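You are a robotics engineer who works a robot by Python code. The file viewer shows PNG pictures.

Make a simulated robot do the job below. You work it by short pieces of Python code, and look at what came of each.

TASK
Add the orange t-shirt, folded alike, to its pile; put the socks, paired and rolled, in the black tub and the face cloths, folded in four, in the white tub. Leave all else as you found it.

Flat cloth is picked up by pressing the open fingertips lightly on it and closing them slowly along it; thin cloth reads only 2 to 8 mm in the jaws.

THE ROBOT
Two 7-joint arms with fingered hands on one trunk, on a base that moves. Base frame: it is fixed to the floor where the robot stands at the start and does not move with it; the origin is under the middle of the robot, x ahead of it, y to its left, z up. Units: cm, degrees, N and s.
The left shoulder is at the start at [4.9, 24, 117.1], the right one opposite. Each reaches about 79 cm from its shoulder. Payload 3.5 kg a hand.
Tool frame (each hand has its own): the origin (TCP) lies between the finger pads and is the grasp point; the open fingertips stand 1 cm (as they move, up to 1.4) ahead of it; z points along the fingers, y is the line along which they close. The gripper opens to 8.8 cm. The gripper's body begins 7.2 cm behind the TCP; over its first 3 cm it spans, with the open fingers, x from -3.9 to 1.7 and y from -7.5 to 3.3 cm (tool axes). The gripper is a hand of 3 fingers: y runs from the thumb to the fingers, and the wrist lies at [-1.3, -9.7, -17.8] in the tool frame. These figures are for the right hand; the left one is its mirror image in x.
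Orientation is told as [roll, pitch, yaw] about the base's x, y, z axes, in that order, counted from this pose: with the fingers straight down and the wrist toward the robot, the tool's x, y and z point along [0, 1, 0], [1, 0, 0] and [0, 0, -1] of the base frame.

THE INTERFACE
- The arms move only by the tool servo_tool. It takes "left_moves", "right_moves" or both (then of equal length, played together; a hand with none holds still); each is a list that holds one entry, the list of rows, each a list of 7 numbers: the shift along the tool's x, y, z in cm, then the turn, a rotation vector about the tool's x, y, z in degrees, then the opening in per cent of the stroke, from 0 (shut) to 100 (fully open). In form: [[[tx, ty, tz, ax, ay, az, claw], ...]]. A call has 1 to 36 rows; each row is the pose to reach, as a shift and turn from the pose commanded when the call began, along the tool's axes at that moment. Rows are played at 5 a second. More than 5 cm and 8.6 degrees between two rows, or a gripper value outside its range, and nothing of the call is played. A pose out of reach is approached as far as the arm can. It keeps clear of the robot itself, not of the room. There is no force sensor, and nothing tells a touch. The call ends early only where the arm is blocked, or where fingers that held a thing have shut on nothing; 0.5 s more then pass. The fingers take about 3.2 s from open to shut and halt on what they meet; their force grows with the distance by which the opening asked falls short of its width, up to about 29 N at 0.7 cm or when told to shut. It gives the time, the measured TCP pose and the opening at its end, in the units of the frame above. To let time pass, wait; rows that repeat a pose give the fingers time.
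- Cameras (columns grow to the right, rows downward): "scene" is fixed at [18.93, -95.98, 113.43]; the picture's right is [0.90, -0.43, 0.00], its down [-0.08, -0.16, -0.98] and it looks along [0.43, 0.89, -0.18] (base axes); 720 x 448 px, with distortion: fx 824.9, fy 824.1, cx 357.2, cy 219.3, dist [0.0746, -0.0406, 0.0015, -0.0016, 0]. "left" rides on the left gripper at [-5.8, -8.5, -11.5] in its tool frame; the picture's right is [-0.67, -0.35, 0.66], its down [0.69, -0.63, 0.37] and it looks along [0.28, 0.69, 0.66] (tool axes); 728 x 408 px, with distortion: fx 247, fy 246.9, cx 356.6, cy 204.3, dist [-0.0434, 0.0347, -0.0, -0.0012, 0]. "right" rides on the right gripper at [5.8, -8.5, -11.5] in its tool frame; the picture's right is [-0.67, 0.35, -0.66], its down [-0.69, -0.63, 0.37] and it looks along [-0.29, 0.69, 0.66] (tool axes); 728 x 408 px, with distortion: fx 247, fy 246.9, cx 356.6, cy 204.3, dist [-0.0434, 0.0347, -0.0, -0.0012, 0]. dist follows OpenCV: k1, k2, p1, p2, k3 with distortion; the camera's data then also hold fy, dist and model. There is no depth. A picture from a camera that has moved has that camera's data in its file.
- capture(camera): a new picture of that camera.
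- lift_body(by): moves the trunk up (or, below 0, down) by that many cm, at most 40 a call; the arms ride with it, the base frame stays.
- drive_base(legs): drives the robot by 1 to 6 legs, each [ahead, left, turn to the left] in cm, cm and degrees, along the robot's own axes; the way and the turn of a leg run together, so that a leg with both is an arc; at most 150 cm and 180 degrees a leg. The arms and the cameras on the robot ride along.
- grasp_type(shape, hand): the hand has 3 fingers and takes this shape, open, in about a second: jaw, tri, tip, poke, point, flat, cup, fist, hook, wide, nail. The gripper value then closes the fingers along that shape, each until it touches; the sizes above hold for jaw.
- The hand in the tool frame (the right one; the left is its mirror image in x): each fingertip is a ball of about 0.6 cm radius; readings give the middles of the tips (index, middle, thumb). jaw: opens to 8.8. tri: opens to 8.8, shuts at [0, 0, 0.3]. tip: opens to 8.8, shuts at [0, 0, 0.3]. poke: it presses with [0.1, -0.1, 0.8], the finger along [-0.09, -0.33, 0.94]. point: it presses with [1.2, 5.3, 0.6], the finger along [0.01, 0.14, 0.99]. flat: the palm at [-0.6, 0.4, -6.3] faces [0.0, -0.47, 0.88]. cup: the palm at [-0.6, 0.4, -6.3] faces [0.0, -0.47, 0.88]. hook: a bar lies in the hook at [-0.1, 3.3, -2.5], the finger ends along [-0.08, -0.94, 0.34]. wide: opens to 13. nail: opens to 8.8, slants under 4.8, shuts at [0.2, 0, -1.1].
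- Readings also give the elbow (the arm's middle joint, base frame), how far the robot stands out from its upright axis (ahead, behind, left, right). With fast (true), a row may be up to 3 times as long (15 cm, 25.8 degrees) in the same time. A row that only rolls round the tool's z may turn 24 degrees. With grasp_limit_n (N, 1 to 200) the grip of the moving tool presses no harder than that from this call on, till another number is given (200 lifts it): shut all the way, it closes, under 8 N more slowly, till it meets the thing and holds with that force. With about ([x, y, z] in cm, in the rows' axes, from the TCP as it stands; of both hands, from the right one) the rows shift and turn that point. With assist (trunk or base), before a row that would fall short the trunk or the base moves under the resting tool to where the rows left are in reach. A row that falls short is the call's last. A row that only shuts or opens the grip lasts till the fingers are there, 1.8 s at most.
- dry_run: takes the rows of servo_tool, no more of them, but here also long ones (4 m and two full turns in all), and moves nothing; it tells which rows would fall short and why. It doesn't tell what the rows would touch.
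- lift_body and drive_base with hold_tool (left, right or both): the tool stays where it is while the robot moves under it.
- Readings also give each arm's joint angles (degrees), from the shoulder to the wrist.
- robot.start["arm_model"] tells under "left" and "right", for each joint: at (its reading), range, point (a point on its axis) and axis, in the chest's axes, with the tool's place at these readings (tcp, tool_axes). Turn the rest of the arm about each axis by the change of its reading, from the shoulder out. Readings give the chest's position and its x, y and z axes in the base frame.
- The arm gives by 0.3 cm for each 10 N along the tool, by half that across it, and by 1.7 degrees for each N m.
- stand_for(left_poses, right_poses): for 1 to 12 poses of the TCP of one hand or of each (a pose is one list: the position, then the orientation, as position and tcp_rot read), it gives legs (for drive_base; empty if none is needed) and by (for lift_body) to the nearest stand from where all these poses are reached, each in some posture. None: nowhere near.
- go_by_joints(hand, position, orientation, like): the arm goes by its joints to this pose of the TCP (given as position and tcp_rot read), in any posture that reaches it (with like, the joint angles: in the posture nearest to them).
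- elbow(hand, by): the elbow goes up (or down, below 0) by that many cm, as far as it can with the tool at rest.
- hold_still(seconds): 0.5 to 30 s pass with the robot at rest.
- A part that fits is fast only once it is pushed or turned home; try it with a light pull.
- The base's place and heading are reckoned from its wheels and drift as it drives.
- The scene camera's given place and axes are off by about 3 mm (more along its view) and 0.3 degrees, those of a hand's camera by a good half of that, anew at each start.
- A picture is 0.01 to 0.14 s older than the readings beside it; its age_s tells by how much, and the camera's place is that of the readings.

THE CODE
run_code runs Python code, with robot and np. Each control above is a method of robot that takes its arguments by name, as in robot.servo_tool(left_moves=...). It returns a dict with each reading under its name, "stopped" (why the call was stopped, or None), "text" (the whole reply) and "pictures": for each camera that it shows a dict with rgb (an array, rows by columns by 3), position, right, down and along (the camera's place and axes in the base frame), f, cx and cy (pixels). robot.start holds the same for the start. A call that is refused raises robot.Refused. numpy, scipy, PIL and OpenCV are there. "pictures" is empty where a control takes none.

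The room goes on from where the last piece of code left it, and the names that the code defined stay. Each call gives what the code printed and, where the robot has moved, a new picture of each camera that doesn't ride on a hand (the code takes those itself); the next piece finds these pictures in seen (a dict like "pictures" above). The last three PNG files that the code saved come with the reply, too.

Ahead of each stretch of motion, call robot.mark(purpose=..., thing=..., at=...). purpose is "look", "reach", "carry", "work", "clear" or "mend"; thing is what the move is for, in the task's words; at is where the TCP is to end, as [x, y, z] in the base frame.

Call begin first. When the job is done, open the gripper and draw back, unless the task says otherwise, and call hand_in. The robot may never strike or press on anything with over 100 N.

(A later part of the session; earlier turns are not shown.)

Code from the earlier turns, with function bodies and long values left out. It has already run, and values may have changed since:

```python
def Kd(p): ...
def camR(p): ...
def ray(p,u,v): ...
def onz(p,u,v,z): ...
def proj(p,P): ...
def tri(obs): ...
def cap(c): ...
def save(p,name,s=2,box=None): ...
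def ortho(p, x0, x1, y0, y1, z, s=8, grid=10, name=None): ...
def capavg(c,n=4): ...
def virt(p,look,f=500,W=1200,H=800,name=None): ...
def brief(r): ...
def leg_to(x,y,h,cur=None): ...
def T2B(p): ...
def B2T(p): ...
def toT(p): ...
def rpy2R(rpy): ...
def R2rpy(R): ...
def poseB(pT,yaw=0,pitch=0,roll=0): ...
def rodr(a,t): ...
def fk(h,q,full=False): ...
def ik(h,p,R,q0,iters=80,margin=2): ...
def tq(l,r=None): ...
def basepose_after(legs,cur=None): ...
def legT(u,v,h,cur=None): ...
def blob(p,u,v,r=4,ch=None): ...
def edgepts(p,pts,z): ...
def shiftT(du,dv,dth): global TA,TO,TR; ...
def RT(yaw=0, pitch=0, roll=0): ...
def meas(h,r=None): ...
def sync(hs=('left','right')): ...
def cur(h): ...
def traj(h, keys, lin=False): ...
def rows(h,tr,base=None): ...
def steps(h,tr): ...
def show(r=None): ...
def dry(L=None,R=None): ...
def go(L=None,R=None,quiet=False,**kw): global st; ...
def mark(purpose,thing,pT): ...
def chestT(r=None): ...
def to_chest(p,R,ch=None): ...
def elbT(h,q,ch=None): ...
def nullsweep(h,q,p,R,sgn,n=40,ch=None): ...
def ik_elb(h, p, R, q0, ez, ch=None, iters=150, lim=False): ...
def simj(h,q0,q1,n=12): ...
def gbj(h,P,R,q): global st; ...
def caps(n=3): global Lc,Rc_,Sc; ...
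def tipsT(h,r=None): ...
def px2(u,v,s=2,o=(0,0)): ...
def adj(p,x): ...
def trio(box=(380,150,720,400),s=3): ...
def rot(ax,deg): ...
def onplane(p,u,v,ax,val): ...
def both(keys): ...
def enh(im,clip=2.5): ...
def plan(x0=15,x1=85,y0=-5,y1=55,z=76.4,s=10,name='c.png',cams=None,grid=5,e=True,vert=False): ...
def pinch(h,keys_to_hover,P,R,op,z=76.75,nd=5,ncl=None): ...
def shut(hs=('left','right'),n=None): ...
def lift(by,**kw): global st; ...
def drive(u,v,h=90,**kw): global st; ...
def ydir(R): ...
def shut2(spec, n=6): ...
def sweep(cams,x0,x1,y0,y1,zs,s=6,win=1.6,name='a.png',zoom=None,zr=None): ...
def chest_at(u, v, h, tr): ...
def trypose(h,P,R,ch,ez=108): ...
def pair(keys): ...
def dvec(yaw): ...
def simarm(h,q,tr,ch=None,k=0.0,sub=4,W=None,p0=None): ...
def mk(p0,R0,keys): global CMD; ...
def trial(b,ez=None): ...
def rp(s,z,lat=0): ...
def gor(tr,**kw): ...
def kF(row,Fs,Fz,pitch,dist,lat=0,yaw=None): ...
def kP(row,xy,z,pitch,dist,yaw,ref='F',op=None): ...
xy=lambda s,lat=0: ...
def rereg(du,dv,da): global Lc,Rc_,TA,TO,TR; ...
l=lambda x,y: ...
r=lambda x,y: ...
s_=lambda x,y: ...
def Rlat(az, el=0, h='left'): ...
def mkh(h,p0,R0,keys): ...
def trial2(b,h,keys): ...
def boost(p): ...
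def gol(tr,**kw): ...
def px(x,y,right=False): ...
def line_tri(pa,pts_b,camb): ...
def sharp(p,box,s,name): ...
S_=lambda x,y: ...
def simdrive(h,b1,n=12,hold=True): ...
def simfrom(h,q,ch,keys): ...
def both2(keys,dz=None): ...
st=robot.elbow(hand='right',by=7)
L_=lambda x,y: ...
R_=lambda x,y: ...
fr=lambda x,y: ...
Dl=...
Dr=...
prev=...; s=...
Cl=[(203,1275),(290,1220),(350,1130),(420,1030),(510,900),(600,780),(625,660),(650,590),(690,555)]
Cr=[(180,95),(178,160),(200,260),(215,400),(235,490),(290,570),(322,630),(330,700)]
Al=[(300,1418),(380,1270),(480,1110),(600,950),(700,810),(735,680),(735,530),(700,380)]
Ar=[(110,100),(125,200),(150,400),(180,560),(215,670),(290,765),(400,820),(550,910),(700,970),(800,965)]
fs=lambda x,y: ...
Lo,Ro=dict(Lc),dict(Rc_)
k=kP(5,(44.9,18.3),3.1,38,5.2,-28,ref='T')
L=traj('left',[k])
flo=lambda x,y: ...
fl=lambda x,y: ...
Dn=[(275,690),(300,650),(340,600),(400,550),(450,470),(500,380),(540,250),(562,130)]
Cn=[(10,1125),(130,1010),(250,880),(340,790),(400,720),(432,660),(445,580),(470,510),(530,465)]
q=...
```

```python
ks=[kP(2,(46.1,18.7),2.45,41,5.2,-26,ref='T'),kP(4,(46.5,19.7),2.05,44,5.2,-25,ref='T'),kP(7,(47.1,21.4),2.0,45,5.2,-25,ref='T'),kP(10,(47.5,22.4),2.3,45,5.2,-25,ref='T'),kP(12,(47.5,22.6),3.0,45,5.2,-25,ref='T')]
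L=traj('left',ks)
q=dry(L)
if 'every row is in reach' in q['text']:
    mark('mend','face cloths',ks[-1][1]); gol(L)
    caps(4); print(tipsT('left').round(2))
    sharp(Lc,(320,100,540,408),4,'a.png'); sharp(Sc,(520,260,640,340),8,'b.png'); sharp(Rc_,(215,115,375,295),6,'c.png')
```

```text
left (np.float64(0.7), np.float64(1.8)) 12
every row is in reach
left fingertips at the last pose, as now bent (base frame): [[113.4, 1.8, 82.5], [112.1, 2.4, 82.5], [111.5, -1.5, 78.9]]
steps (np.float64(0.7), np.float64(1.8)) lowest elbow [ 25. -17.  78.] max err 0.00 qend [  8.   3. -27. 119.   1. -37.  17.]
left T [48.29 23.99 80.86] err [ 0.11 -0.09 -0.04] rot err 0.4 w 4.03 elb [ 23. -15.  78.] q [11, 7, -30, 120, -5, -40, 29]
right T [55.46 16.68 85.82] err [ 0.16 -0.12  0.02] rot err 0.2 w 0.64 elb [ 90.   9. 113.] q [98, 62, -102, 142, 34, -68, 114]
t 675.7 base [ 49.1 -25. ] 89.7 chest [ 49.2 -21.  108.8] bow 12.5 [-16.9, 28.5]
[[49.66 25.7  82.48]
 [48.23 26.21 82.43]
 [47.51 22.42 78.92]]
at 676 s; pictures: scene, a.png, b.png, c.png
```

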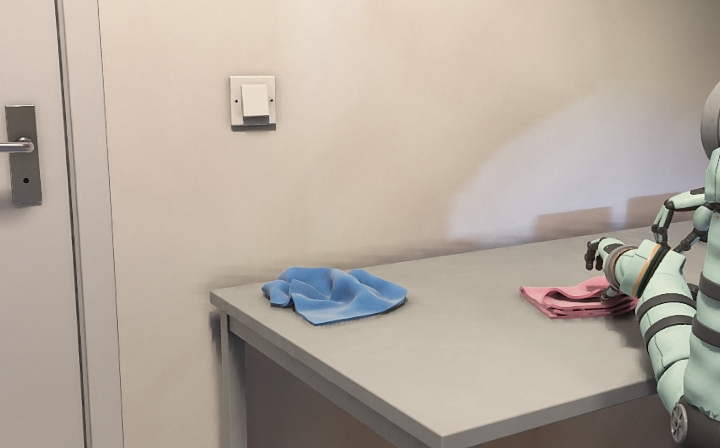

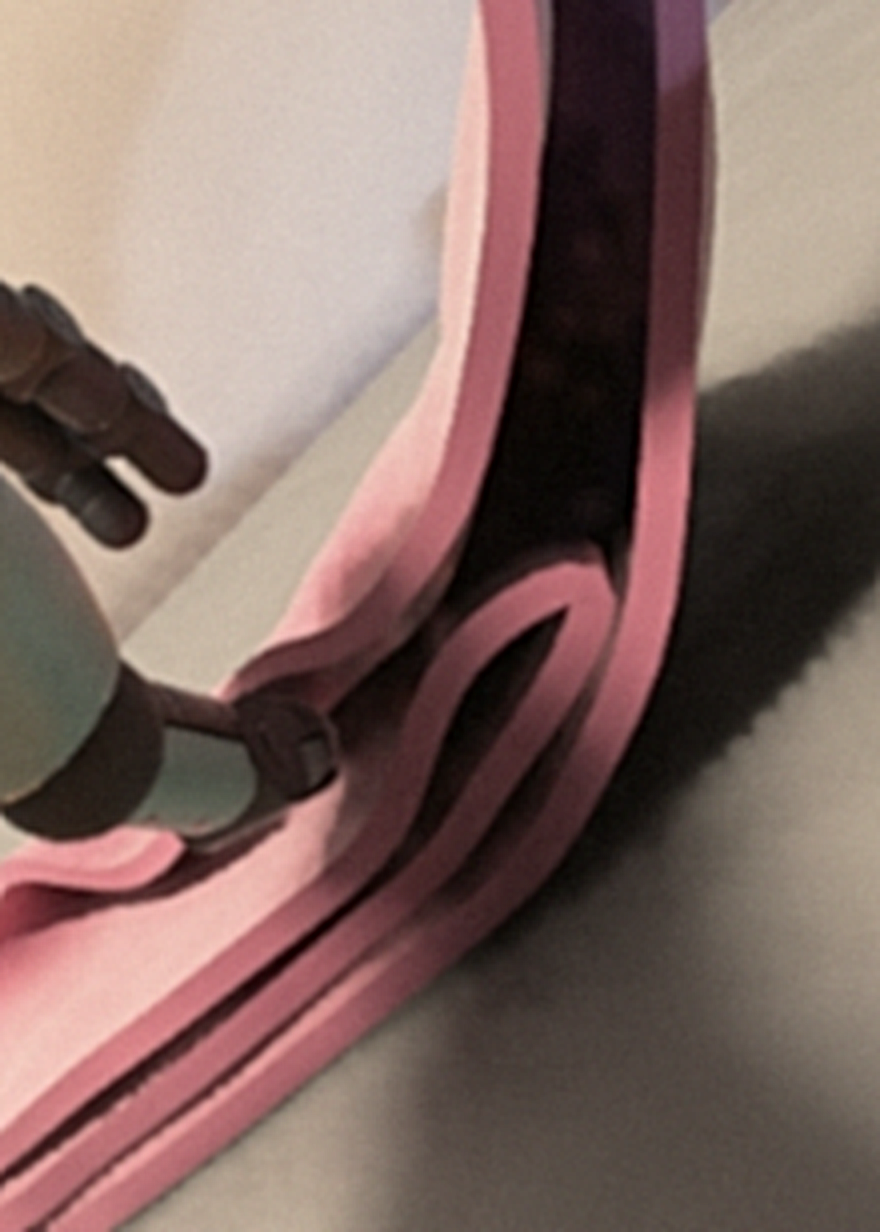

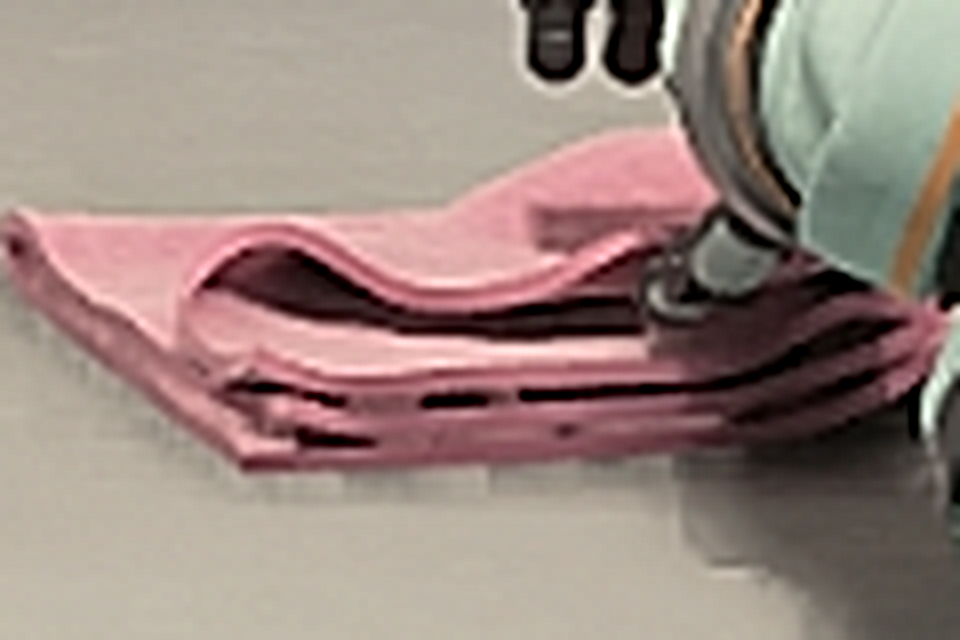

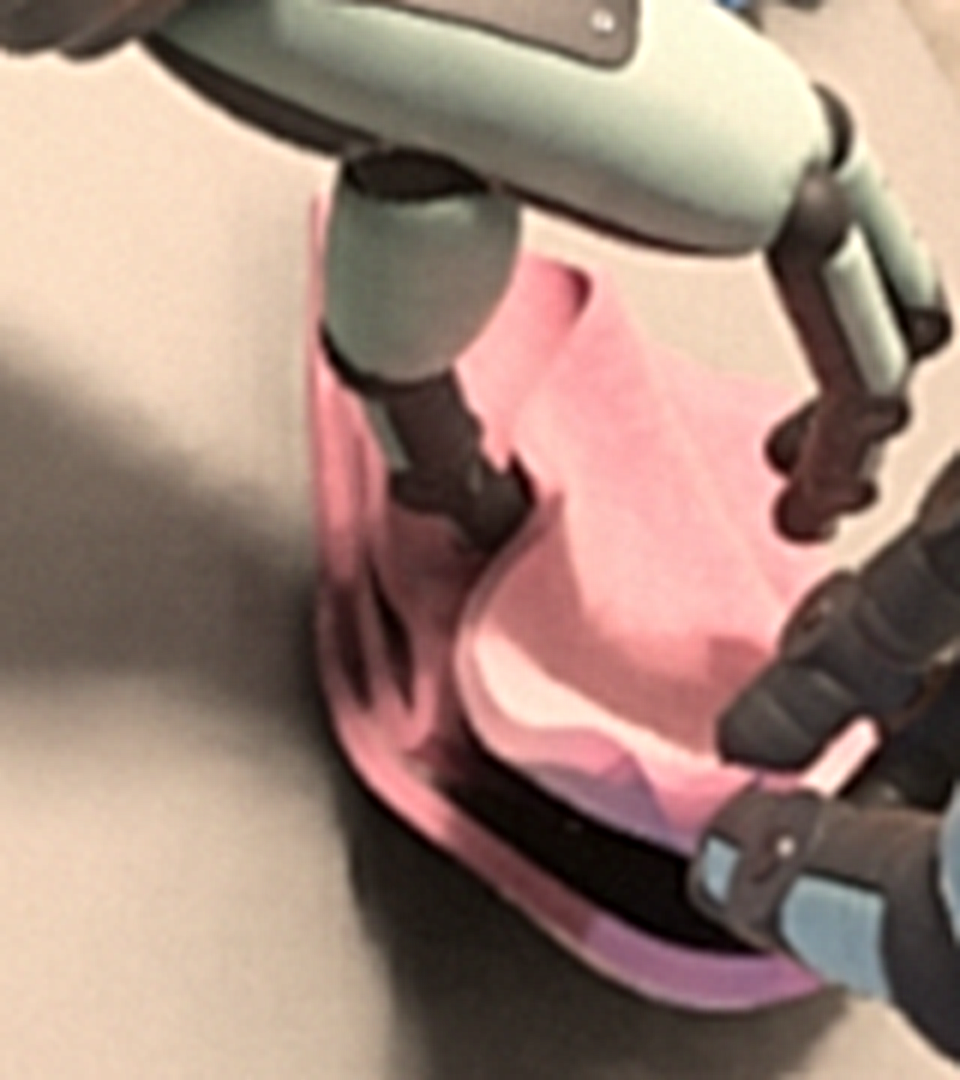

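```python
ks=[kP(2,(47.7,23.2),2.6,48,5.0,-25,ref='T'),kP(5,(48.0,24.3),2.7,48,4.6,-25,ref='T')]
L=traj('left',ks)
q=dry(L)
if 'every row is in reach' in q['text']:
    mark('mend','face cloths',ks[-1][1]); gol(L)
    caps(4); print(tipsT('left').round(2))
    sharp(Lc,(320,100,540,408),4,'a.png'); sharp(Sc,(520,260,640,340),8,'b.png'); sharp(Rc_,(215,115,375,295),6,'c.png')
    print((proj(Rc_,tipsT('left')[2])-[215,115])*6,(proj(Lc,tipsT('left')[2])-[320,100])*4,(proj(Sc,tipsT('left')[2])-[520,260])*8)
```

```text
left (np.float64(0.4), np.float64(1.5)) 5
every row is in reach
left fingertips at the last pose, as now bent (base frame): [[113.7, 3.1, 82.2], [112.3, 3.7, 82.2], [111.8, 0.0, 78.3]]
steps (np.float64(0.4), np.float64(1.5)) lowest elbow [ 23. -16.  78.] max err 0.00 qend [ 12.   7. -29. 114.  -9. -31.  29.]
left T [48.61 25.5  80.43] err [ 0.05  0.   -0.03] rot err 0.2 w 3.47 elb [ 24. -15.  78.] q [12, 6, -29, 115, -9, -32, 29]
right T [55.45 16.68 85.82] err [ 0.15 -0.12  0.02] rot err 0.2 w 0.64 elb [ 90.   9. 113.] q [98, 62, -102, 142, 34, -68, 114]
t 677.9 base [ 49.1 -25. ] 89.7 chest [ 49.2 -21.  108.8] bow 12.5 [-16.9, 28.5]
[[49.77 26.87 81.97]
 [48.47 27.55 81.85]
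 [48.   24.16 78.5 ]]
[562.78412574 534.8970721 ] [265.06013546 736.34609008] [605.84556347 267.31383741]
at 678 s; pictures: scene, a.png, b.png, c.png
```

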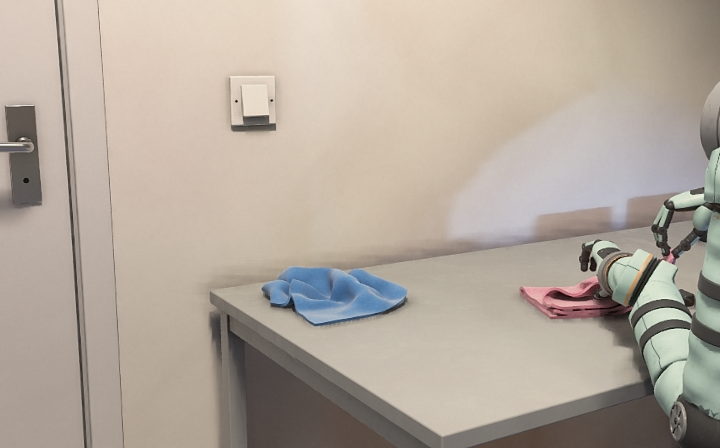

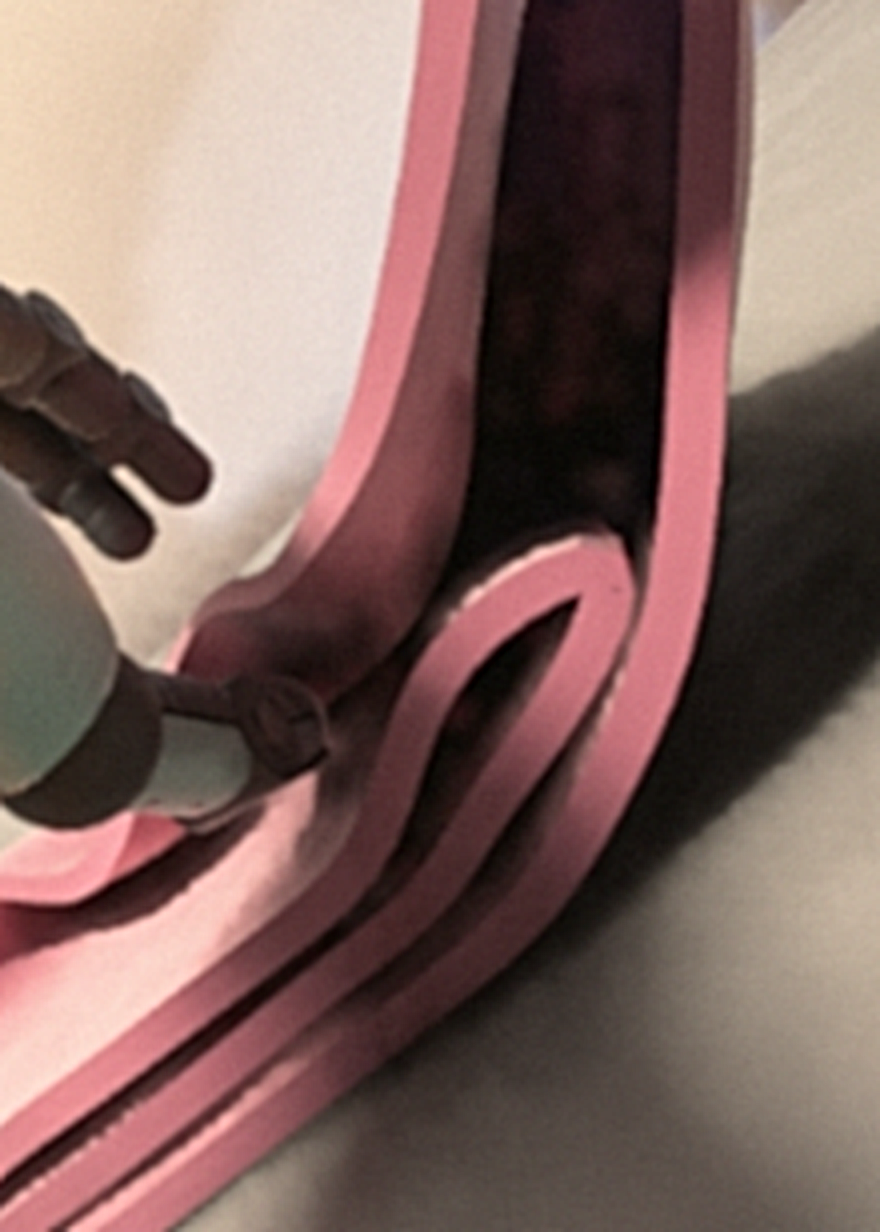

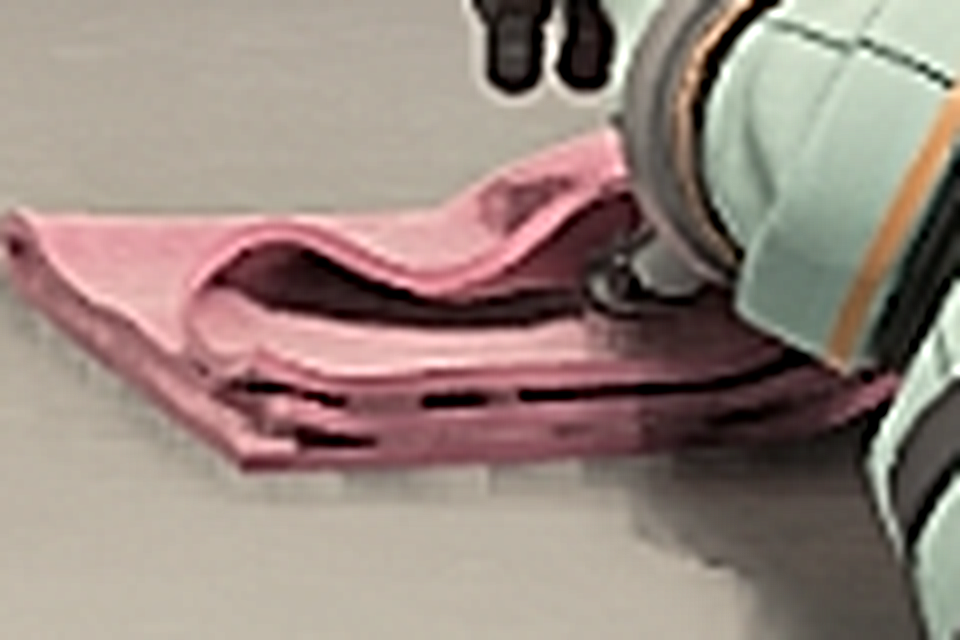

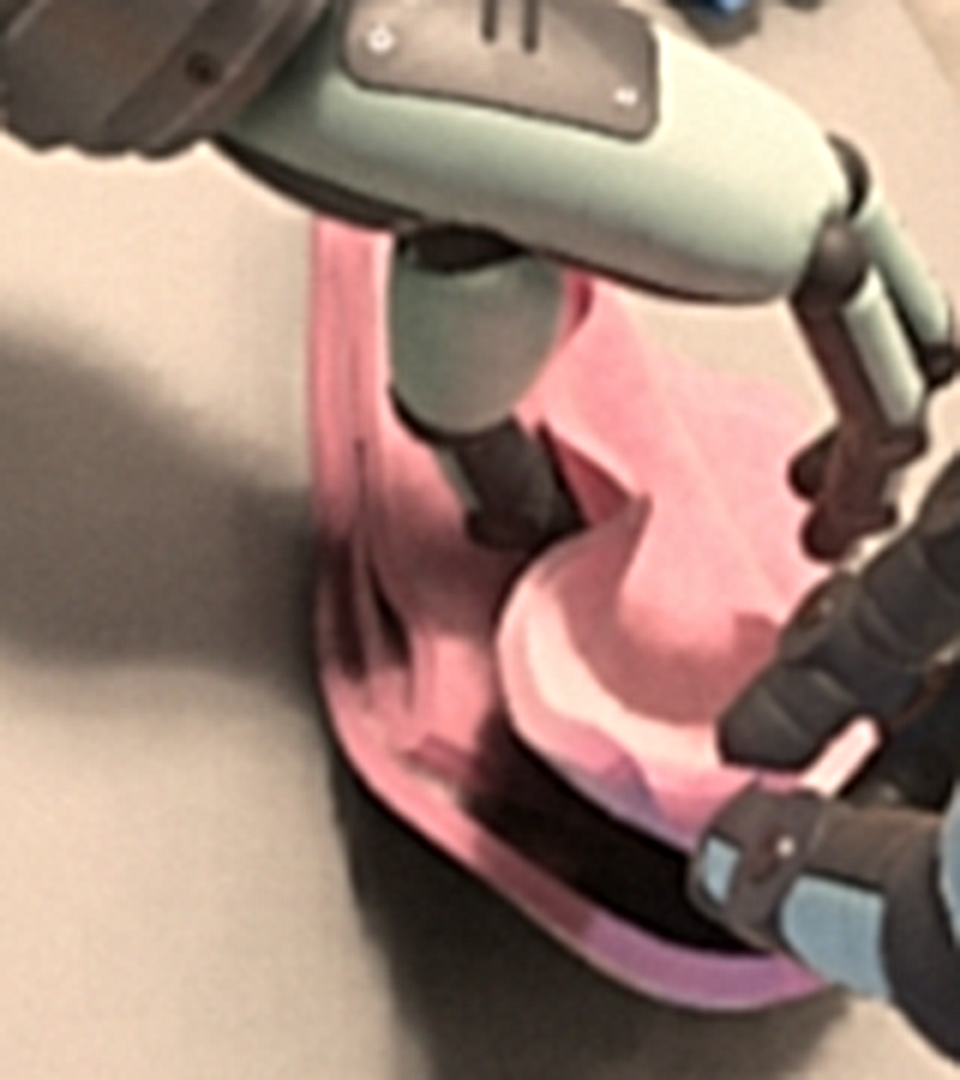

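```python
ks=[kP(3,(48.0,24.4),2.8,38,4.0,-25,ref='T'),kP(8,(48.0,24.4),2.95,36,1.7,-25,ref='T'),kP(10,(48.0,24.4),3.0,36,1.7,-25,ref='T',op=0),kP(12,(48.0,24.4),3.0,36,1.7,-25,ref='T',op=0)]
L=traj('left',ks)
mark('mend','face cloths',ks[-1][1]); gol(L,grasp_limit_n=12)
caps(4); print(tipsT('left').round(2))
sharp(Lc,(320,100,540,408),4,'a.png'); sharp(Sc,(500,240,660,340),6,'b.png'); sharp(Rc_,(215,115,375,295),6,'c.png')
```

```text
steps (np.float64(0.3), np.float64(3.3)) lowest elbow [ 23. -14.  78.] max err 0.00 qend [ 16.   8. -29. 118.   5. -52.  30.]
left T [48.22 24.87 79.51] err [ 0.01  0.01 -0.08] rot err 0.4 w 0.36 elb [ 21. -11.  79.] q [18, 12, -33, 118, 2, -54, 39]
right T [55.45 16.68 85.82] err [ 0.15 -0.12  0.02] rot err 0.2 w 0.64 elb [ 90.   9. 113.] q [98, 62, -102, 142, 34, -68, 114]
t 681.2 base [ 49.1 -25. ] 89.7 chest [ 49.2 -21.1 108.9] bow 12.4 [-16.9, 28.5]
[[49.05 25.17 79.64]
 [47.65 25.69 79.53]
 [48.04 24.36 78.84]]
at 681 s; pictures: scene, a.png, b.png, c.png
```

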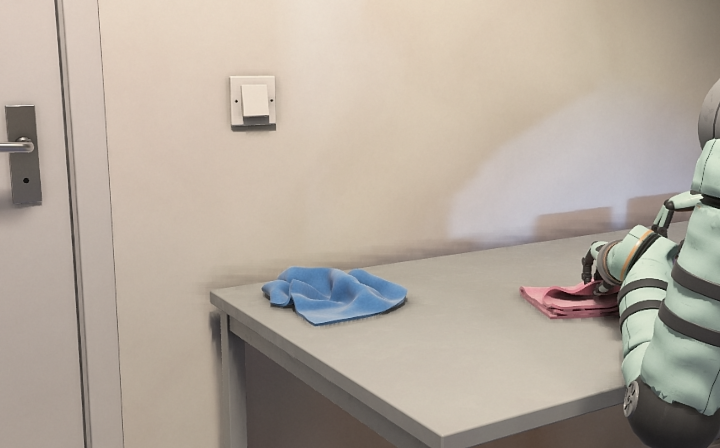

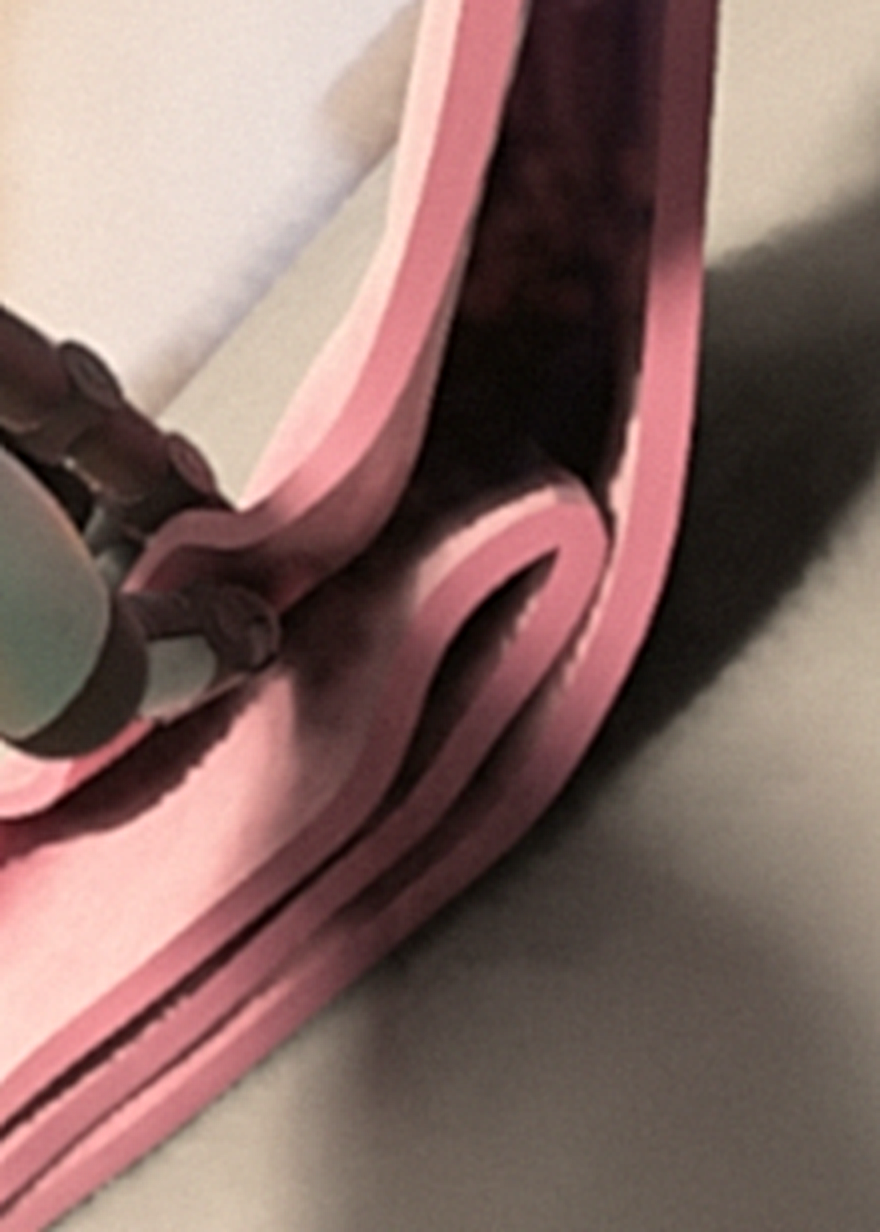

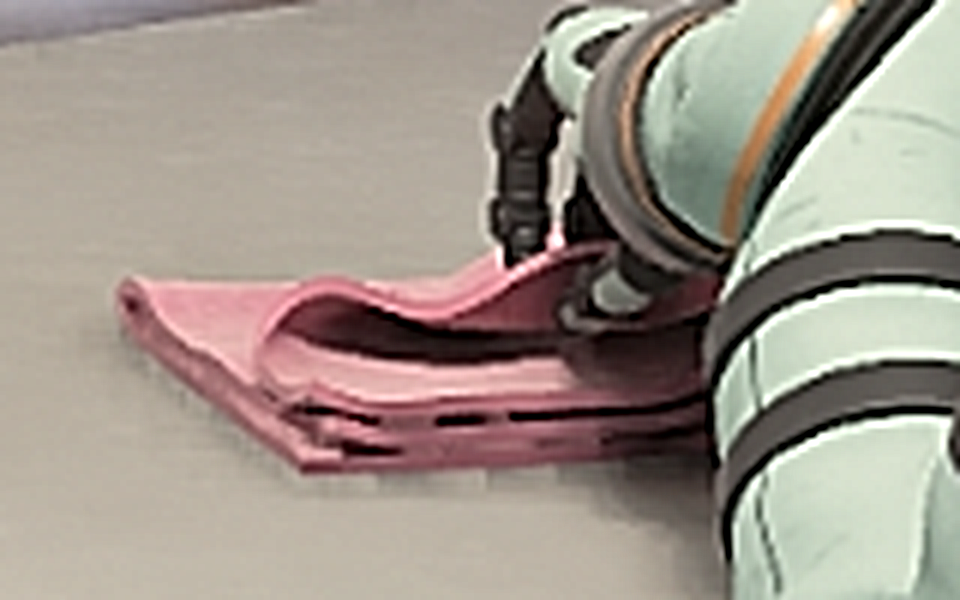

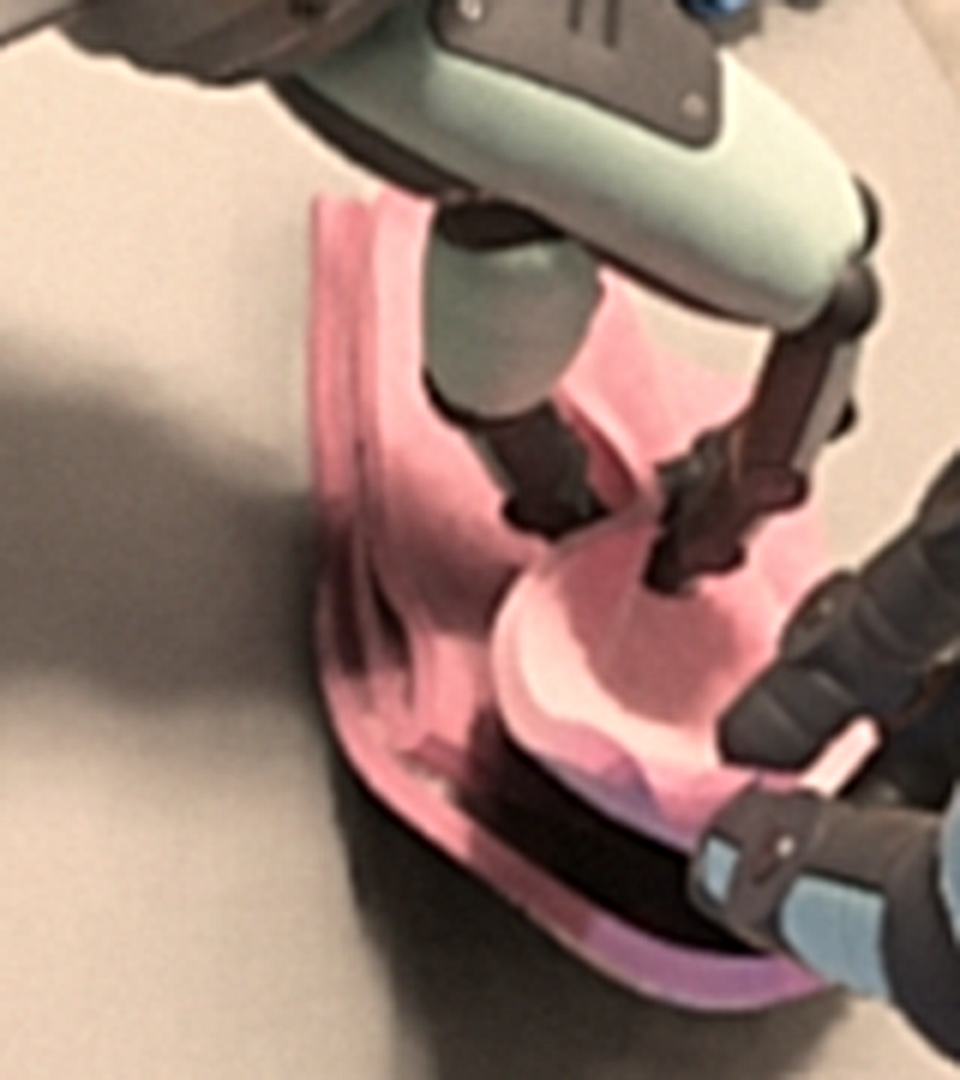

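```python
fs=lambda x,y:(Sc,500+x/6-0.42,240+y/6-0.42)
fr=lambda x,y:(Rc_,215+x/6-0.42,115+y/6-0.42)
print('A',tri([fs(300,468),fr(315,200)]),'C',tri([fs(310,390),fr(380,192)]))
print('farleft',onz(*fs(125,297),76.9).round(1), 'W',onz(*fr(440,750),78.8).round(1))
trio(box=(480,220,680,350),s=5)
plan(25,70,5,45,z=77,s=14,name='c.png')
```

```text
A (array([38.39132245, 24.17725773, 76.05693823]), array([0.01, 0.01])) C (array([39.19500471, 24.59590851, 77.67317052]), array([0.21, 0.21]))
farleft [43.5 36.4 76.9] W [51.7 19.2 78.8]
at 681 s; pictures: a.png, b.png, c.png
```

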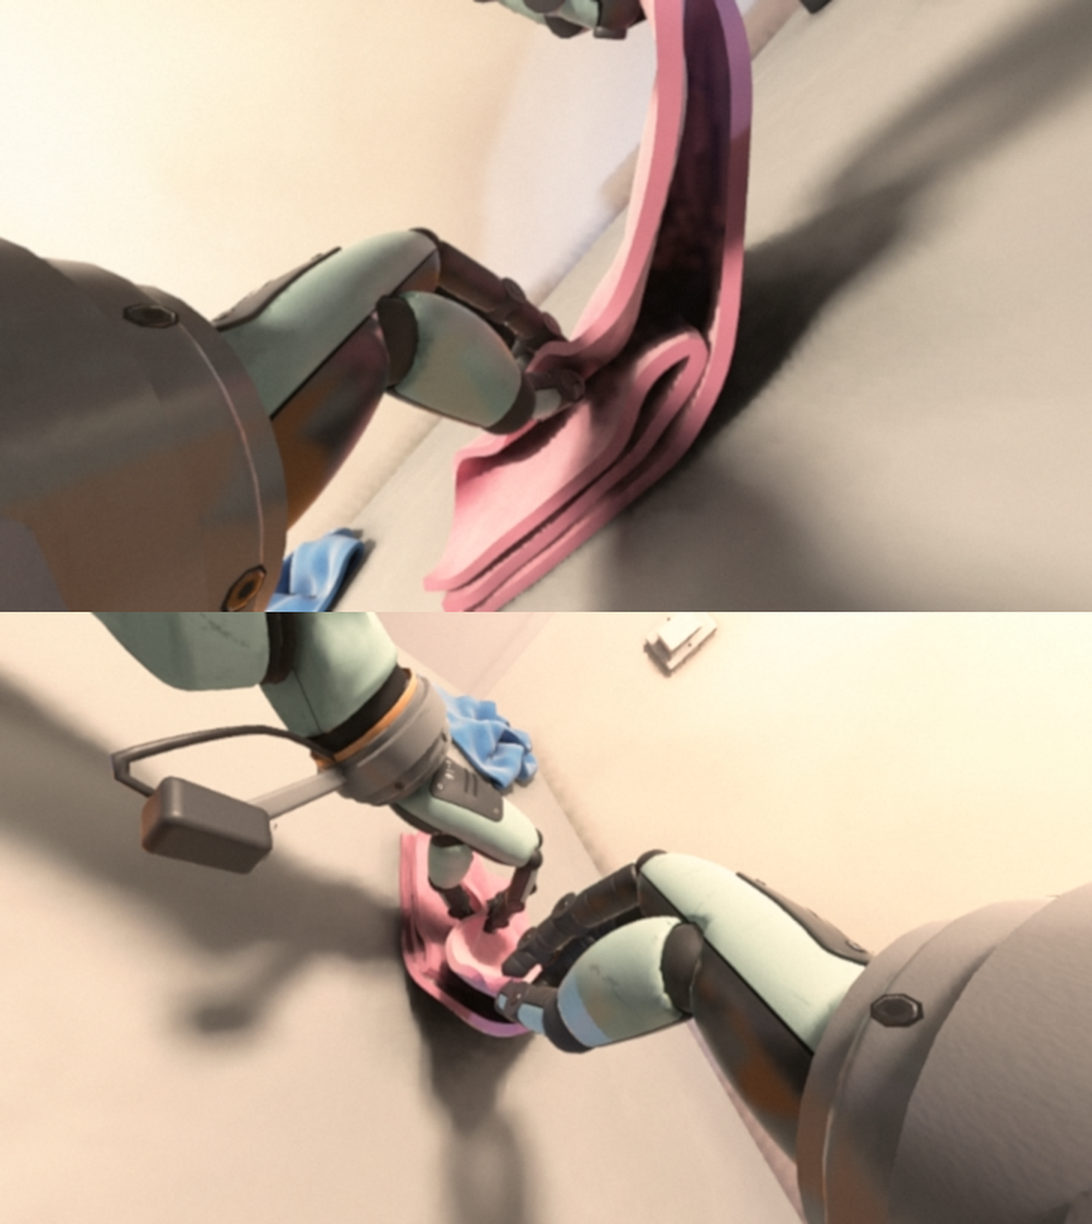

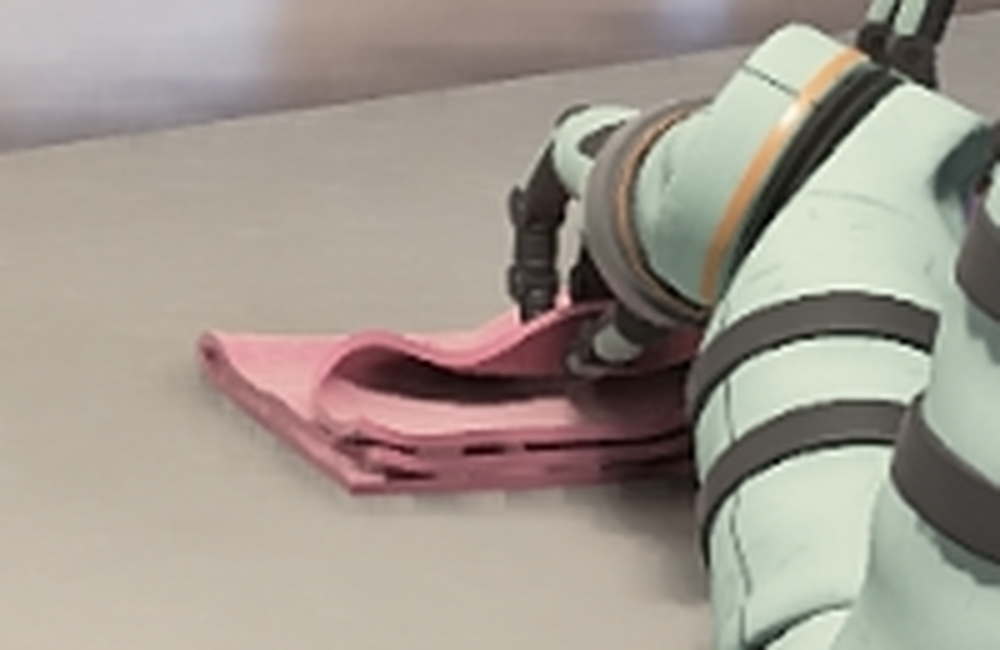

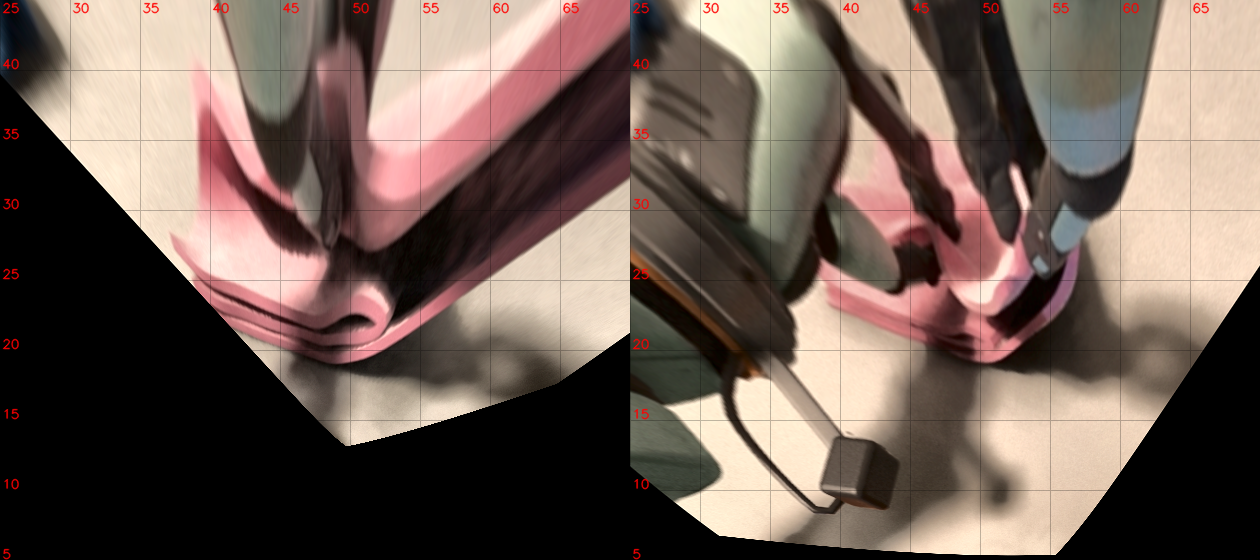

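```python
kl=[(3,[47.6,25.8,80.8],RT(-35,32),0),(7,[45.6,29.0,82.0],RT(-57,27),0),(11,[45.3,32.5,81.8],RT(-75,26),0),(15,[45.7,34.8,80.8],RT(-84,28),0),(18,[45.6,34.6,80.0],RT(-84,30),0)]
kr=[(3,[54.2,17.2,86.6],RT(36,14),0),(7,[50.5,19.2,87.0],RT(32,15),0),(11,[46.5,21.3,85.0],RT(24,18),0),(15,[43.7,22.8,81.8],RT(16,24),0),(18,[42.8,23.3,79.6],RT(12,28),0)]
L=traj('left',kl); R=traj('right',kr)
print([round(float(np.linalg.norm(a[0]-b[0])),1) for a,b in zip(L,R)])
for h,tr in (('left',L),('right',R)):
    o=simarm(h,st[h+'_joint angles'],tr)
    print(h,[x[1].round(0).tolist() for x in o[::3]],max(x[2] for x in o),o[-1][0].round(0))
q=dry(L,R)
```

```text
[12.4, 12.3, 12.3, 12.2, 12.2, 12.1, 12.0, 11.9, 11.8, 11.7, 11.7, 11.8, 12.0, 12.2, 12.2, 12.0, 11.9, 11.6]
left [[19.0, -9.0, 79.0], [14.0, -4.0, 83.0], [8.0, 3.0, 92.0], [10.0, 7.0, 95.0], [13.0, 8.0, 95.0], [15.0, 9.0, 94.0]] 2.4625999462605567e-07 [ 61.  34. -43.  64. 136. -64. -59.]
right [[90.0, 9.0, 113.0], [88.0, 10.0, 113.0], [85.0, 12.0, 113.0], [81.0, 14.0, 111.0], [77.0, 15.0, 107.0], [74.0, 14.0, 104.0]] 1.221761926656565e-09 [  88.   22.  -99.  110.   39. -108.  147.]
left (np.float64(1.1), np.float64(5.6)) 18
right (np.float64(1.3), np.float64(2.5)) 18
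every row is in reach
left fingertips at the last pose, as now bent (base frame): [[110.0, 10.0, 80.1], [109.6, 11.5, 80.1], [108.6, 10.3, 79.4]]
right fingertips at the last pose, as now bent (base frame): [[106.0, -0.1, 79.8], [107.5, 0.0, 79.8], [106.8, -1.2, 79.3]]
at 681 s; pictures: scene
```

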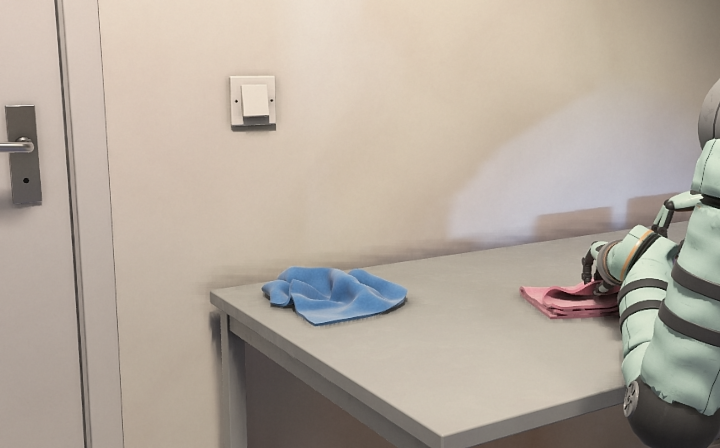

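```python
mark('mend','face cloths',[45.3,32.5,81.8])
st=robot.elbow(hand='left',by=12); show()
L=traj('left',kl); R=traj('right',kr)
o=simarm('left',st['left_joint angles'],L); print([x[1].round(0).tolist() for x in o[::3]],o[-1][0].round(0))
if min(x[1][2] for x in o)>86:
    go(L[:13],R[:13])
    caps(3); trio(box=(480,220,680,350),s=5); plan(25,70,10,50,z=77.5,s=14,name='c.png')
```

```text
left T [48.23 24.84 79.55] err [ 0.02 -0.02 -0.04] rot err 0.4 w 0.34 elb [11.  4. 90.] q [51, 41, -70, 120, -2, -73, 101]
right T [55.44 16.68 85.8 ] err [ 0.14 -0.12  0.  ] rot err 0.2 w 0.64 elb [ 90.   9. 113.] q [98, 62, -102, 142, 34, -68, 114]
t 682.5 base [ 49.1 -25. ] 89.7 chest [ 49.2 -21.  108.9] bow 12.5 [-16.9, 28.5]
[[10.0, 5.0, 92.0], [8.0, 7.0, 98.0], [8.0, 9.0, 105.0], [10.0, 11.0, 108.0], [13.0, 13.0, 107.0], [15.0, 13.0, 106.0]] [ 87.  44. -98.  65.  -6.  47.  57.]
left T [45.53 33.92 81.33] err [ 0.03 -0.08 -0.06] rot err 0.1 w 0.31 elb [ 13.  13. 108.] q [91, 48, -102, 77, 0, 35, 63]
right T [44.9  22.11 83.52] err [ 0.   -0.04  0.05] rot err 0.3 w 0.64 elb [ 77.  15. 108.] q [96, 33, -98, 122, 44, -96, 137]
t 686.2 base [ 49.1 -25. ] 89.7 chest [ 49.1 -20.9 108.9] bow 12.5 [-16.9, 28.5]
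at 686 s; pictures: scene, a.png, b.png, c.png
```

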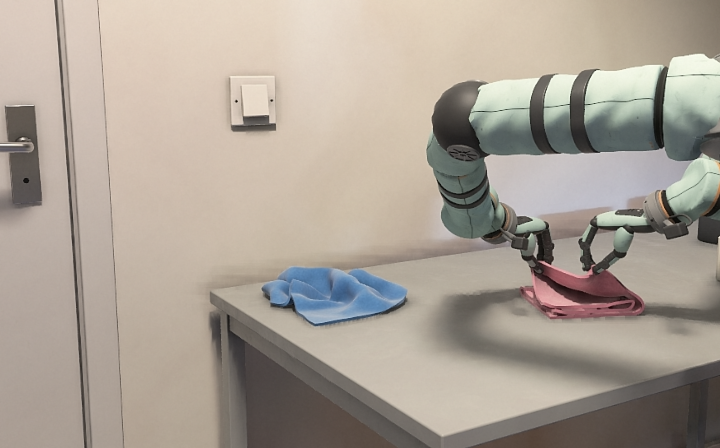

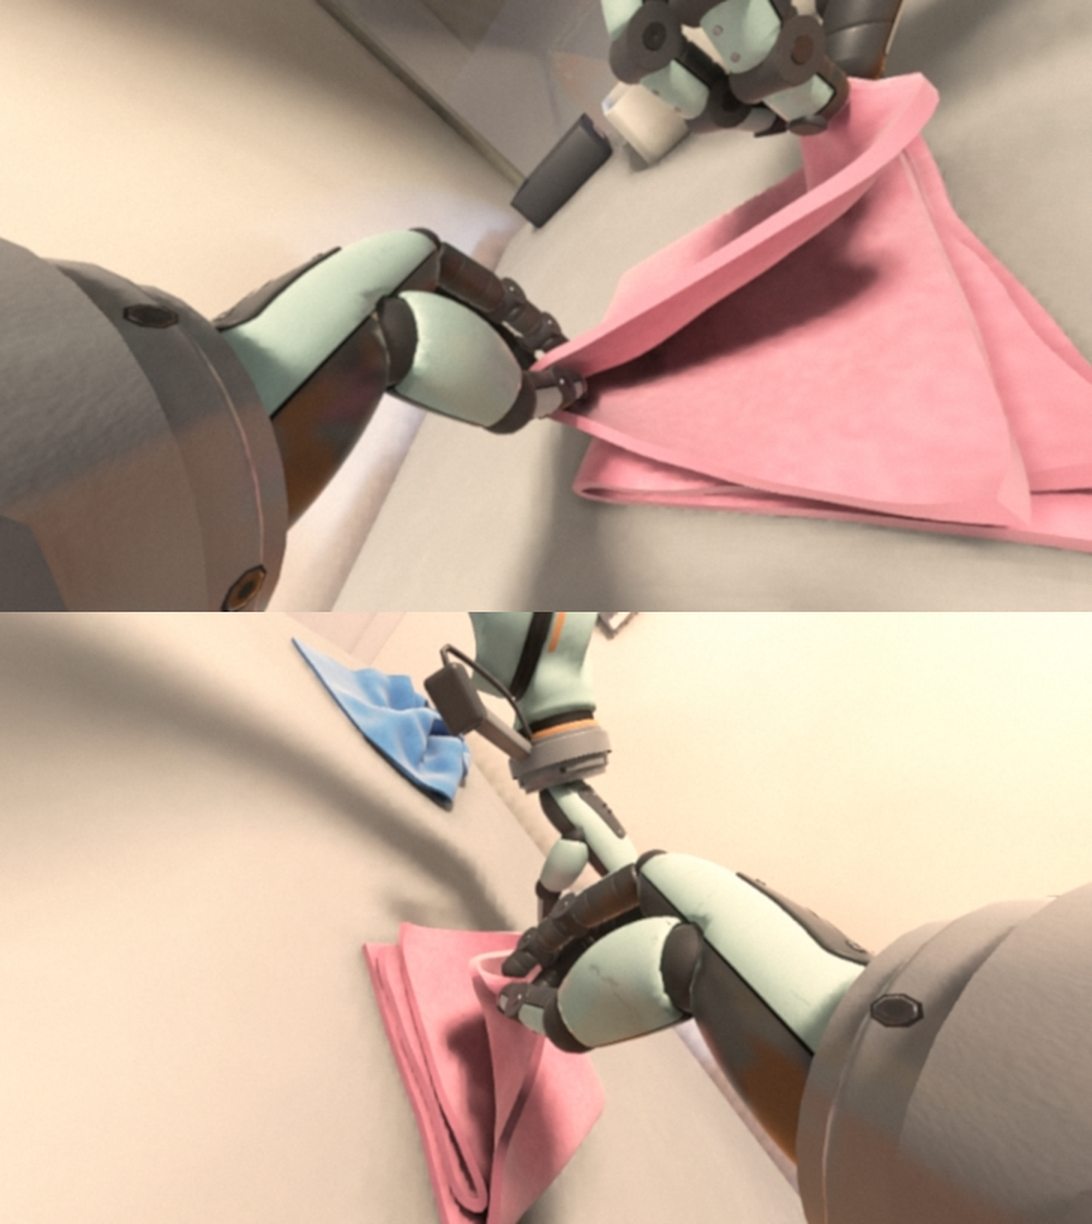

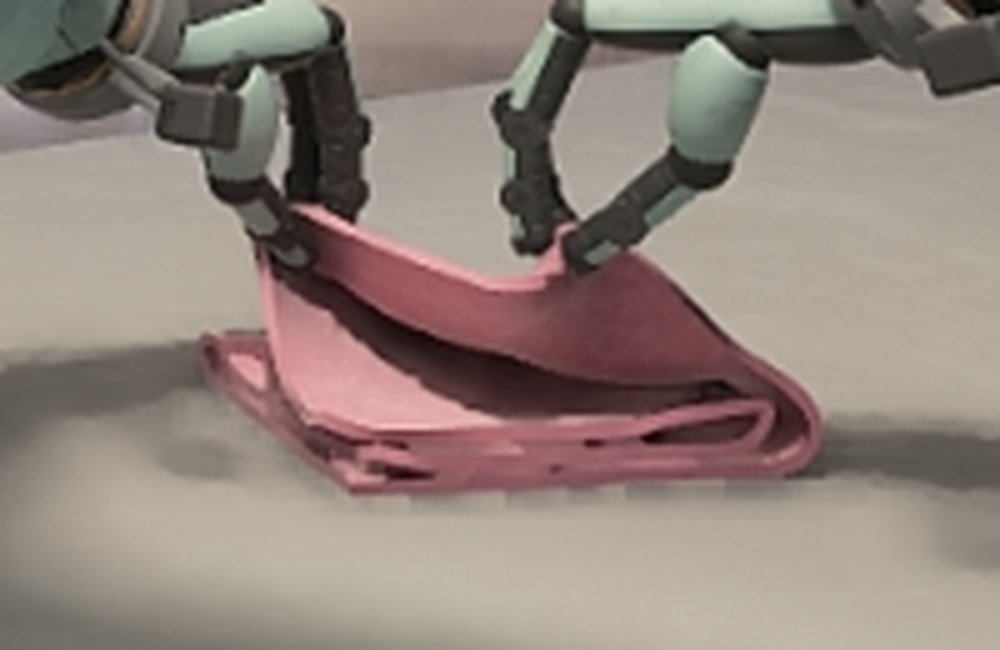

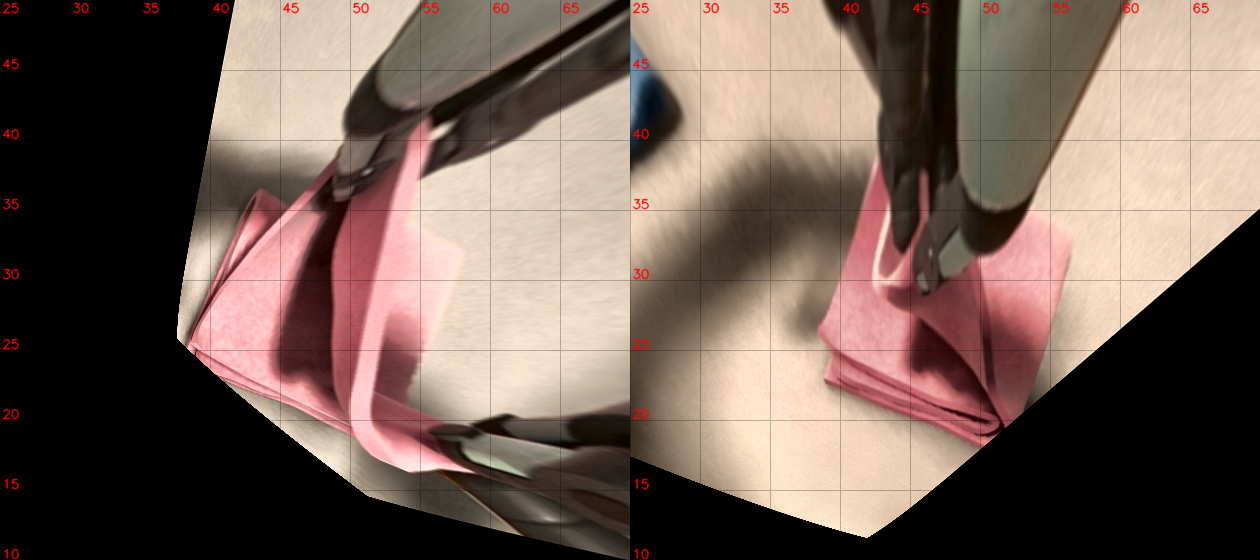

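```python
kl=[(3,[45.3,34.0,80.5],RT(-84,28),0),(6,[45.1,34.0,79.5],RT(-86,31),0)]
kr=[(3,[43.0,23.1,81.3],RT(13,25),0),(6,[41.6,23.6,79.3],RT(7,31),0)]
L=traj('left',kl); R=traj('right',kr)
q=dry(L,R)
if 'every row is in reach' in q['text']:
    mark('mend','face cloths',kr[-1][1]); go(L,R)
    caps(3); trio(box=(480,220,680,350),s=5); plan(25,70,10,50,z=77.5,s=14,name='c.png')
```

```text
left (np.float64(0.4), np.float64(1.5)) 6
right (np.float64(1.1), np.float64(2.8)) 6
every row is in reach
left fingertips at the last pose, as now bent (base frame): [[109.5, 9.4, 79.5], [109.1, 11.0, 79.6], [108.2, 9.7, 78.9]]
right fingertips at the last pose, as now bent (base frame): [[104.9, 0.2, 79.5], [106.4, 0.2, 79.5], [105.6, -0.9, 79.0]]
left T [45.1  33.94 79.46] err [ 0.   -0.06 -0.04] rot err 0.2 w 0.31 elb [ 14.  13. 105.] q [86, 44, -99, 66, -4, 50, 54]
right T [41.65 23.56 79.3 ] err [ 0.05 -0.04  0.  ] rot err 0.2 w 0.59 elb [71. 13. 99.] q [85, 18, -96, 106, 41, -118, 151]
t 688.3 base [ 49.1 -25. ] 89.7 chest [ 49.1 -20.9 108.8] bow 12.6 [-16.9, 28.5]
at 688 s; pictures: scene, a.png, b.png, c.png
```

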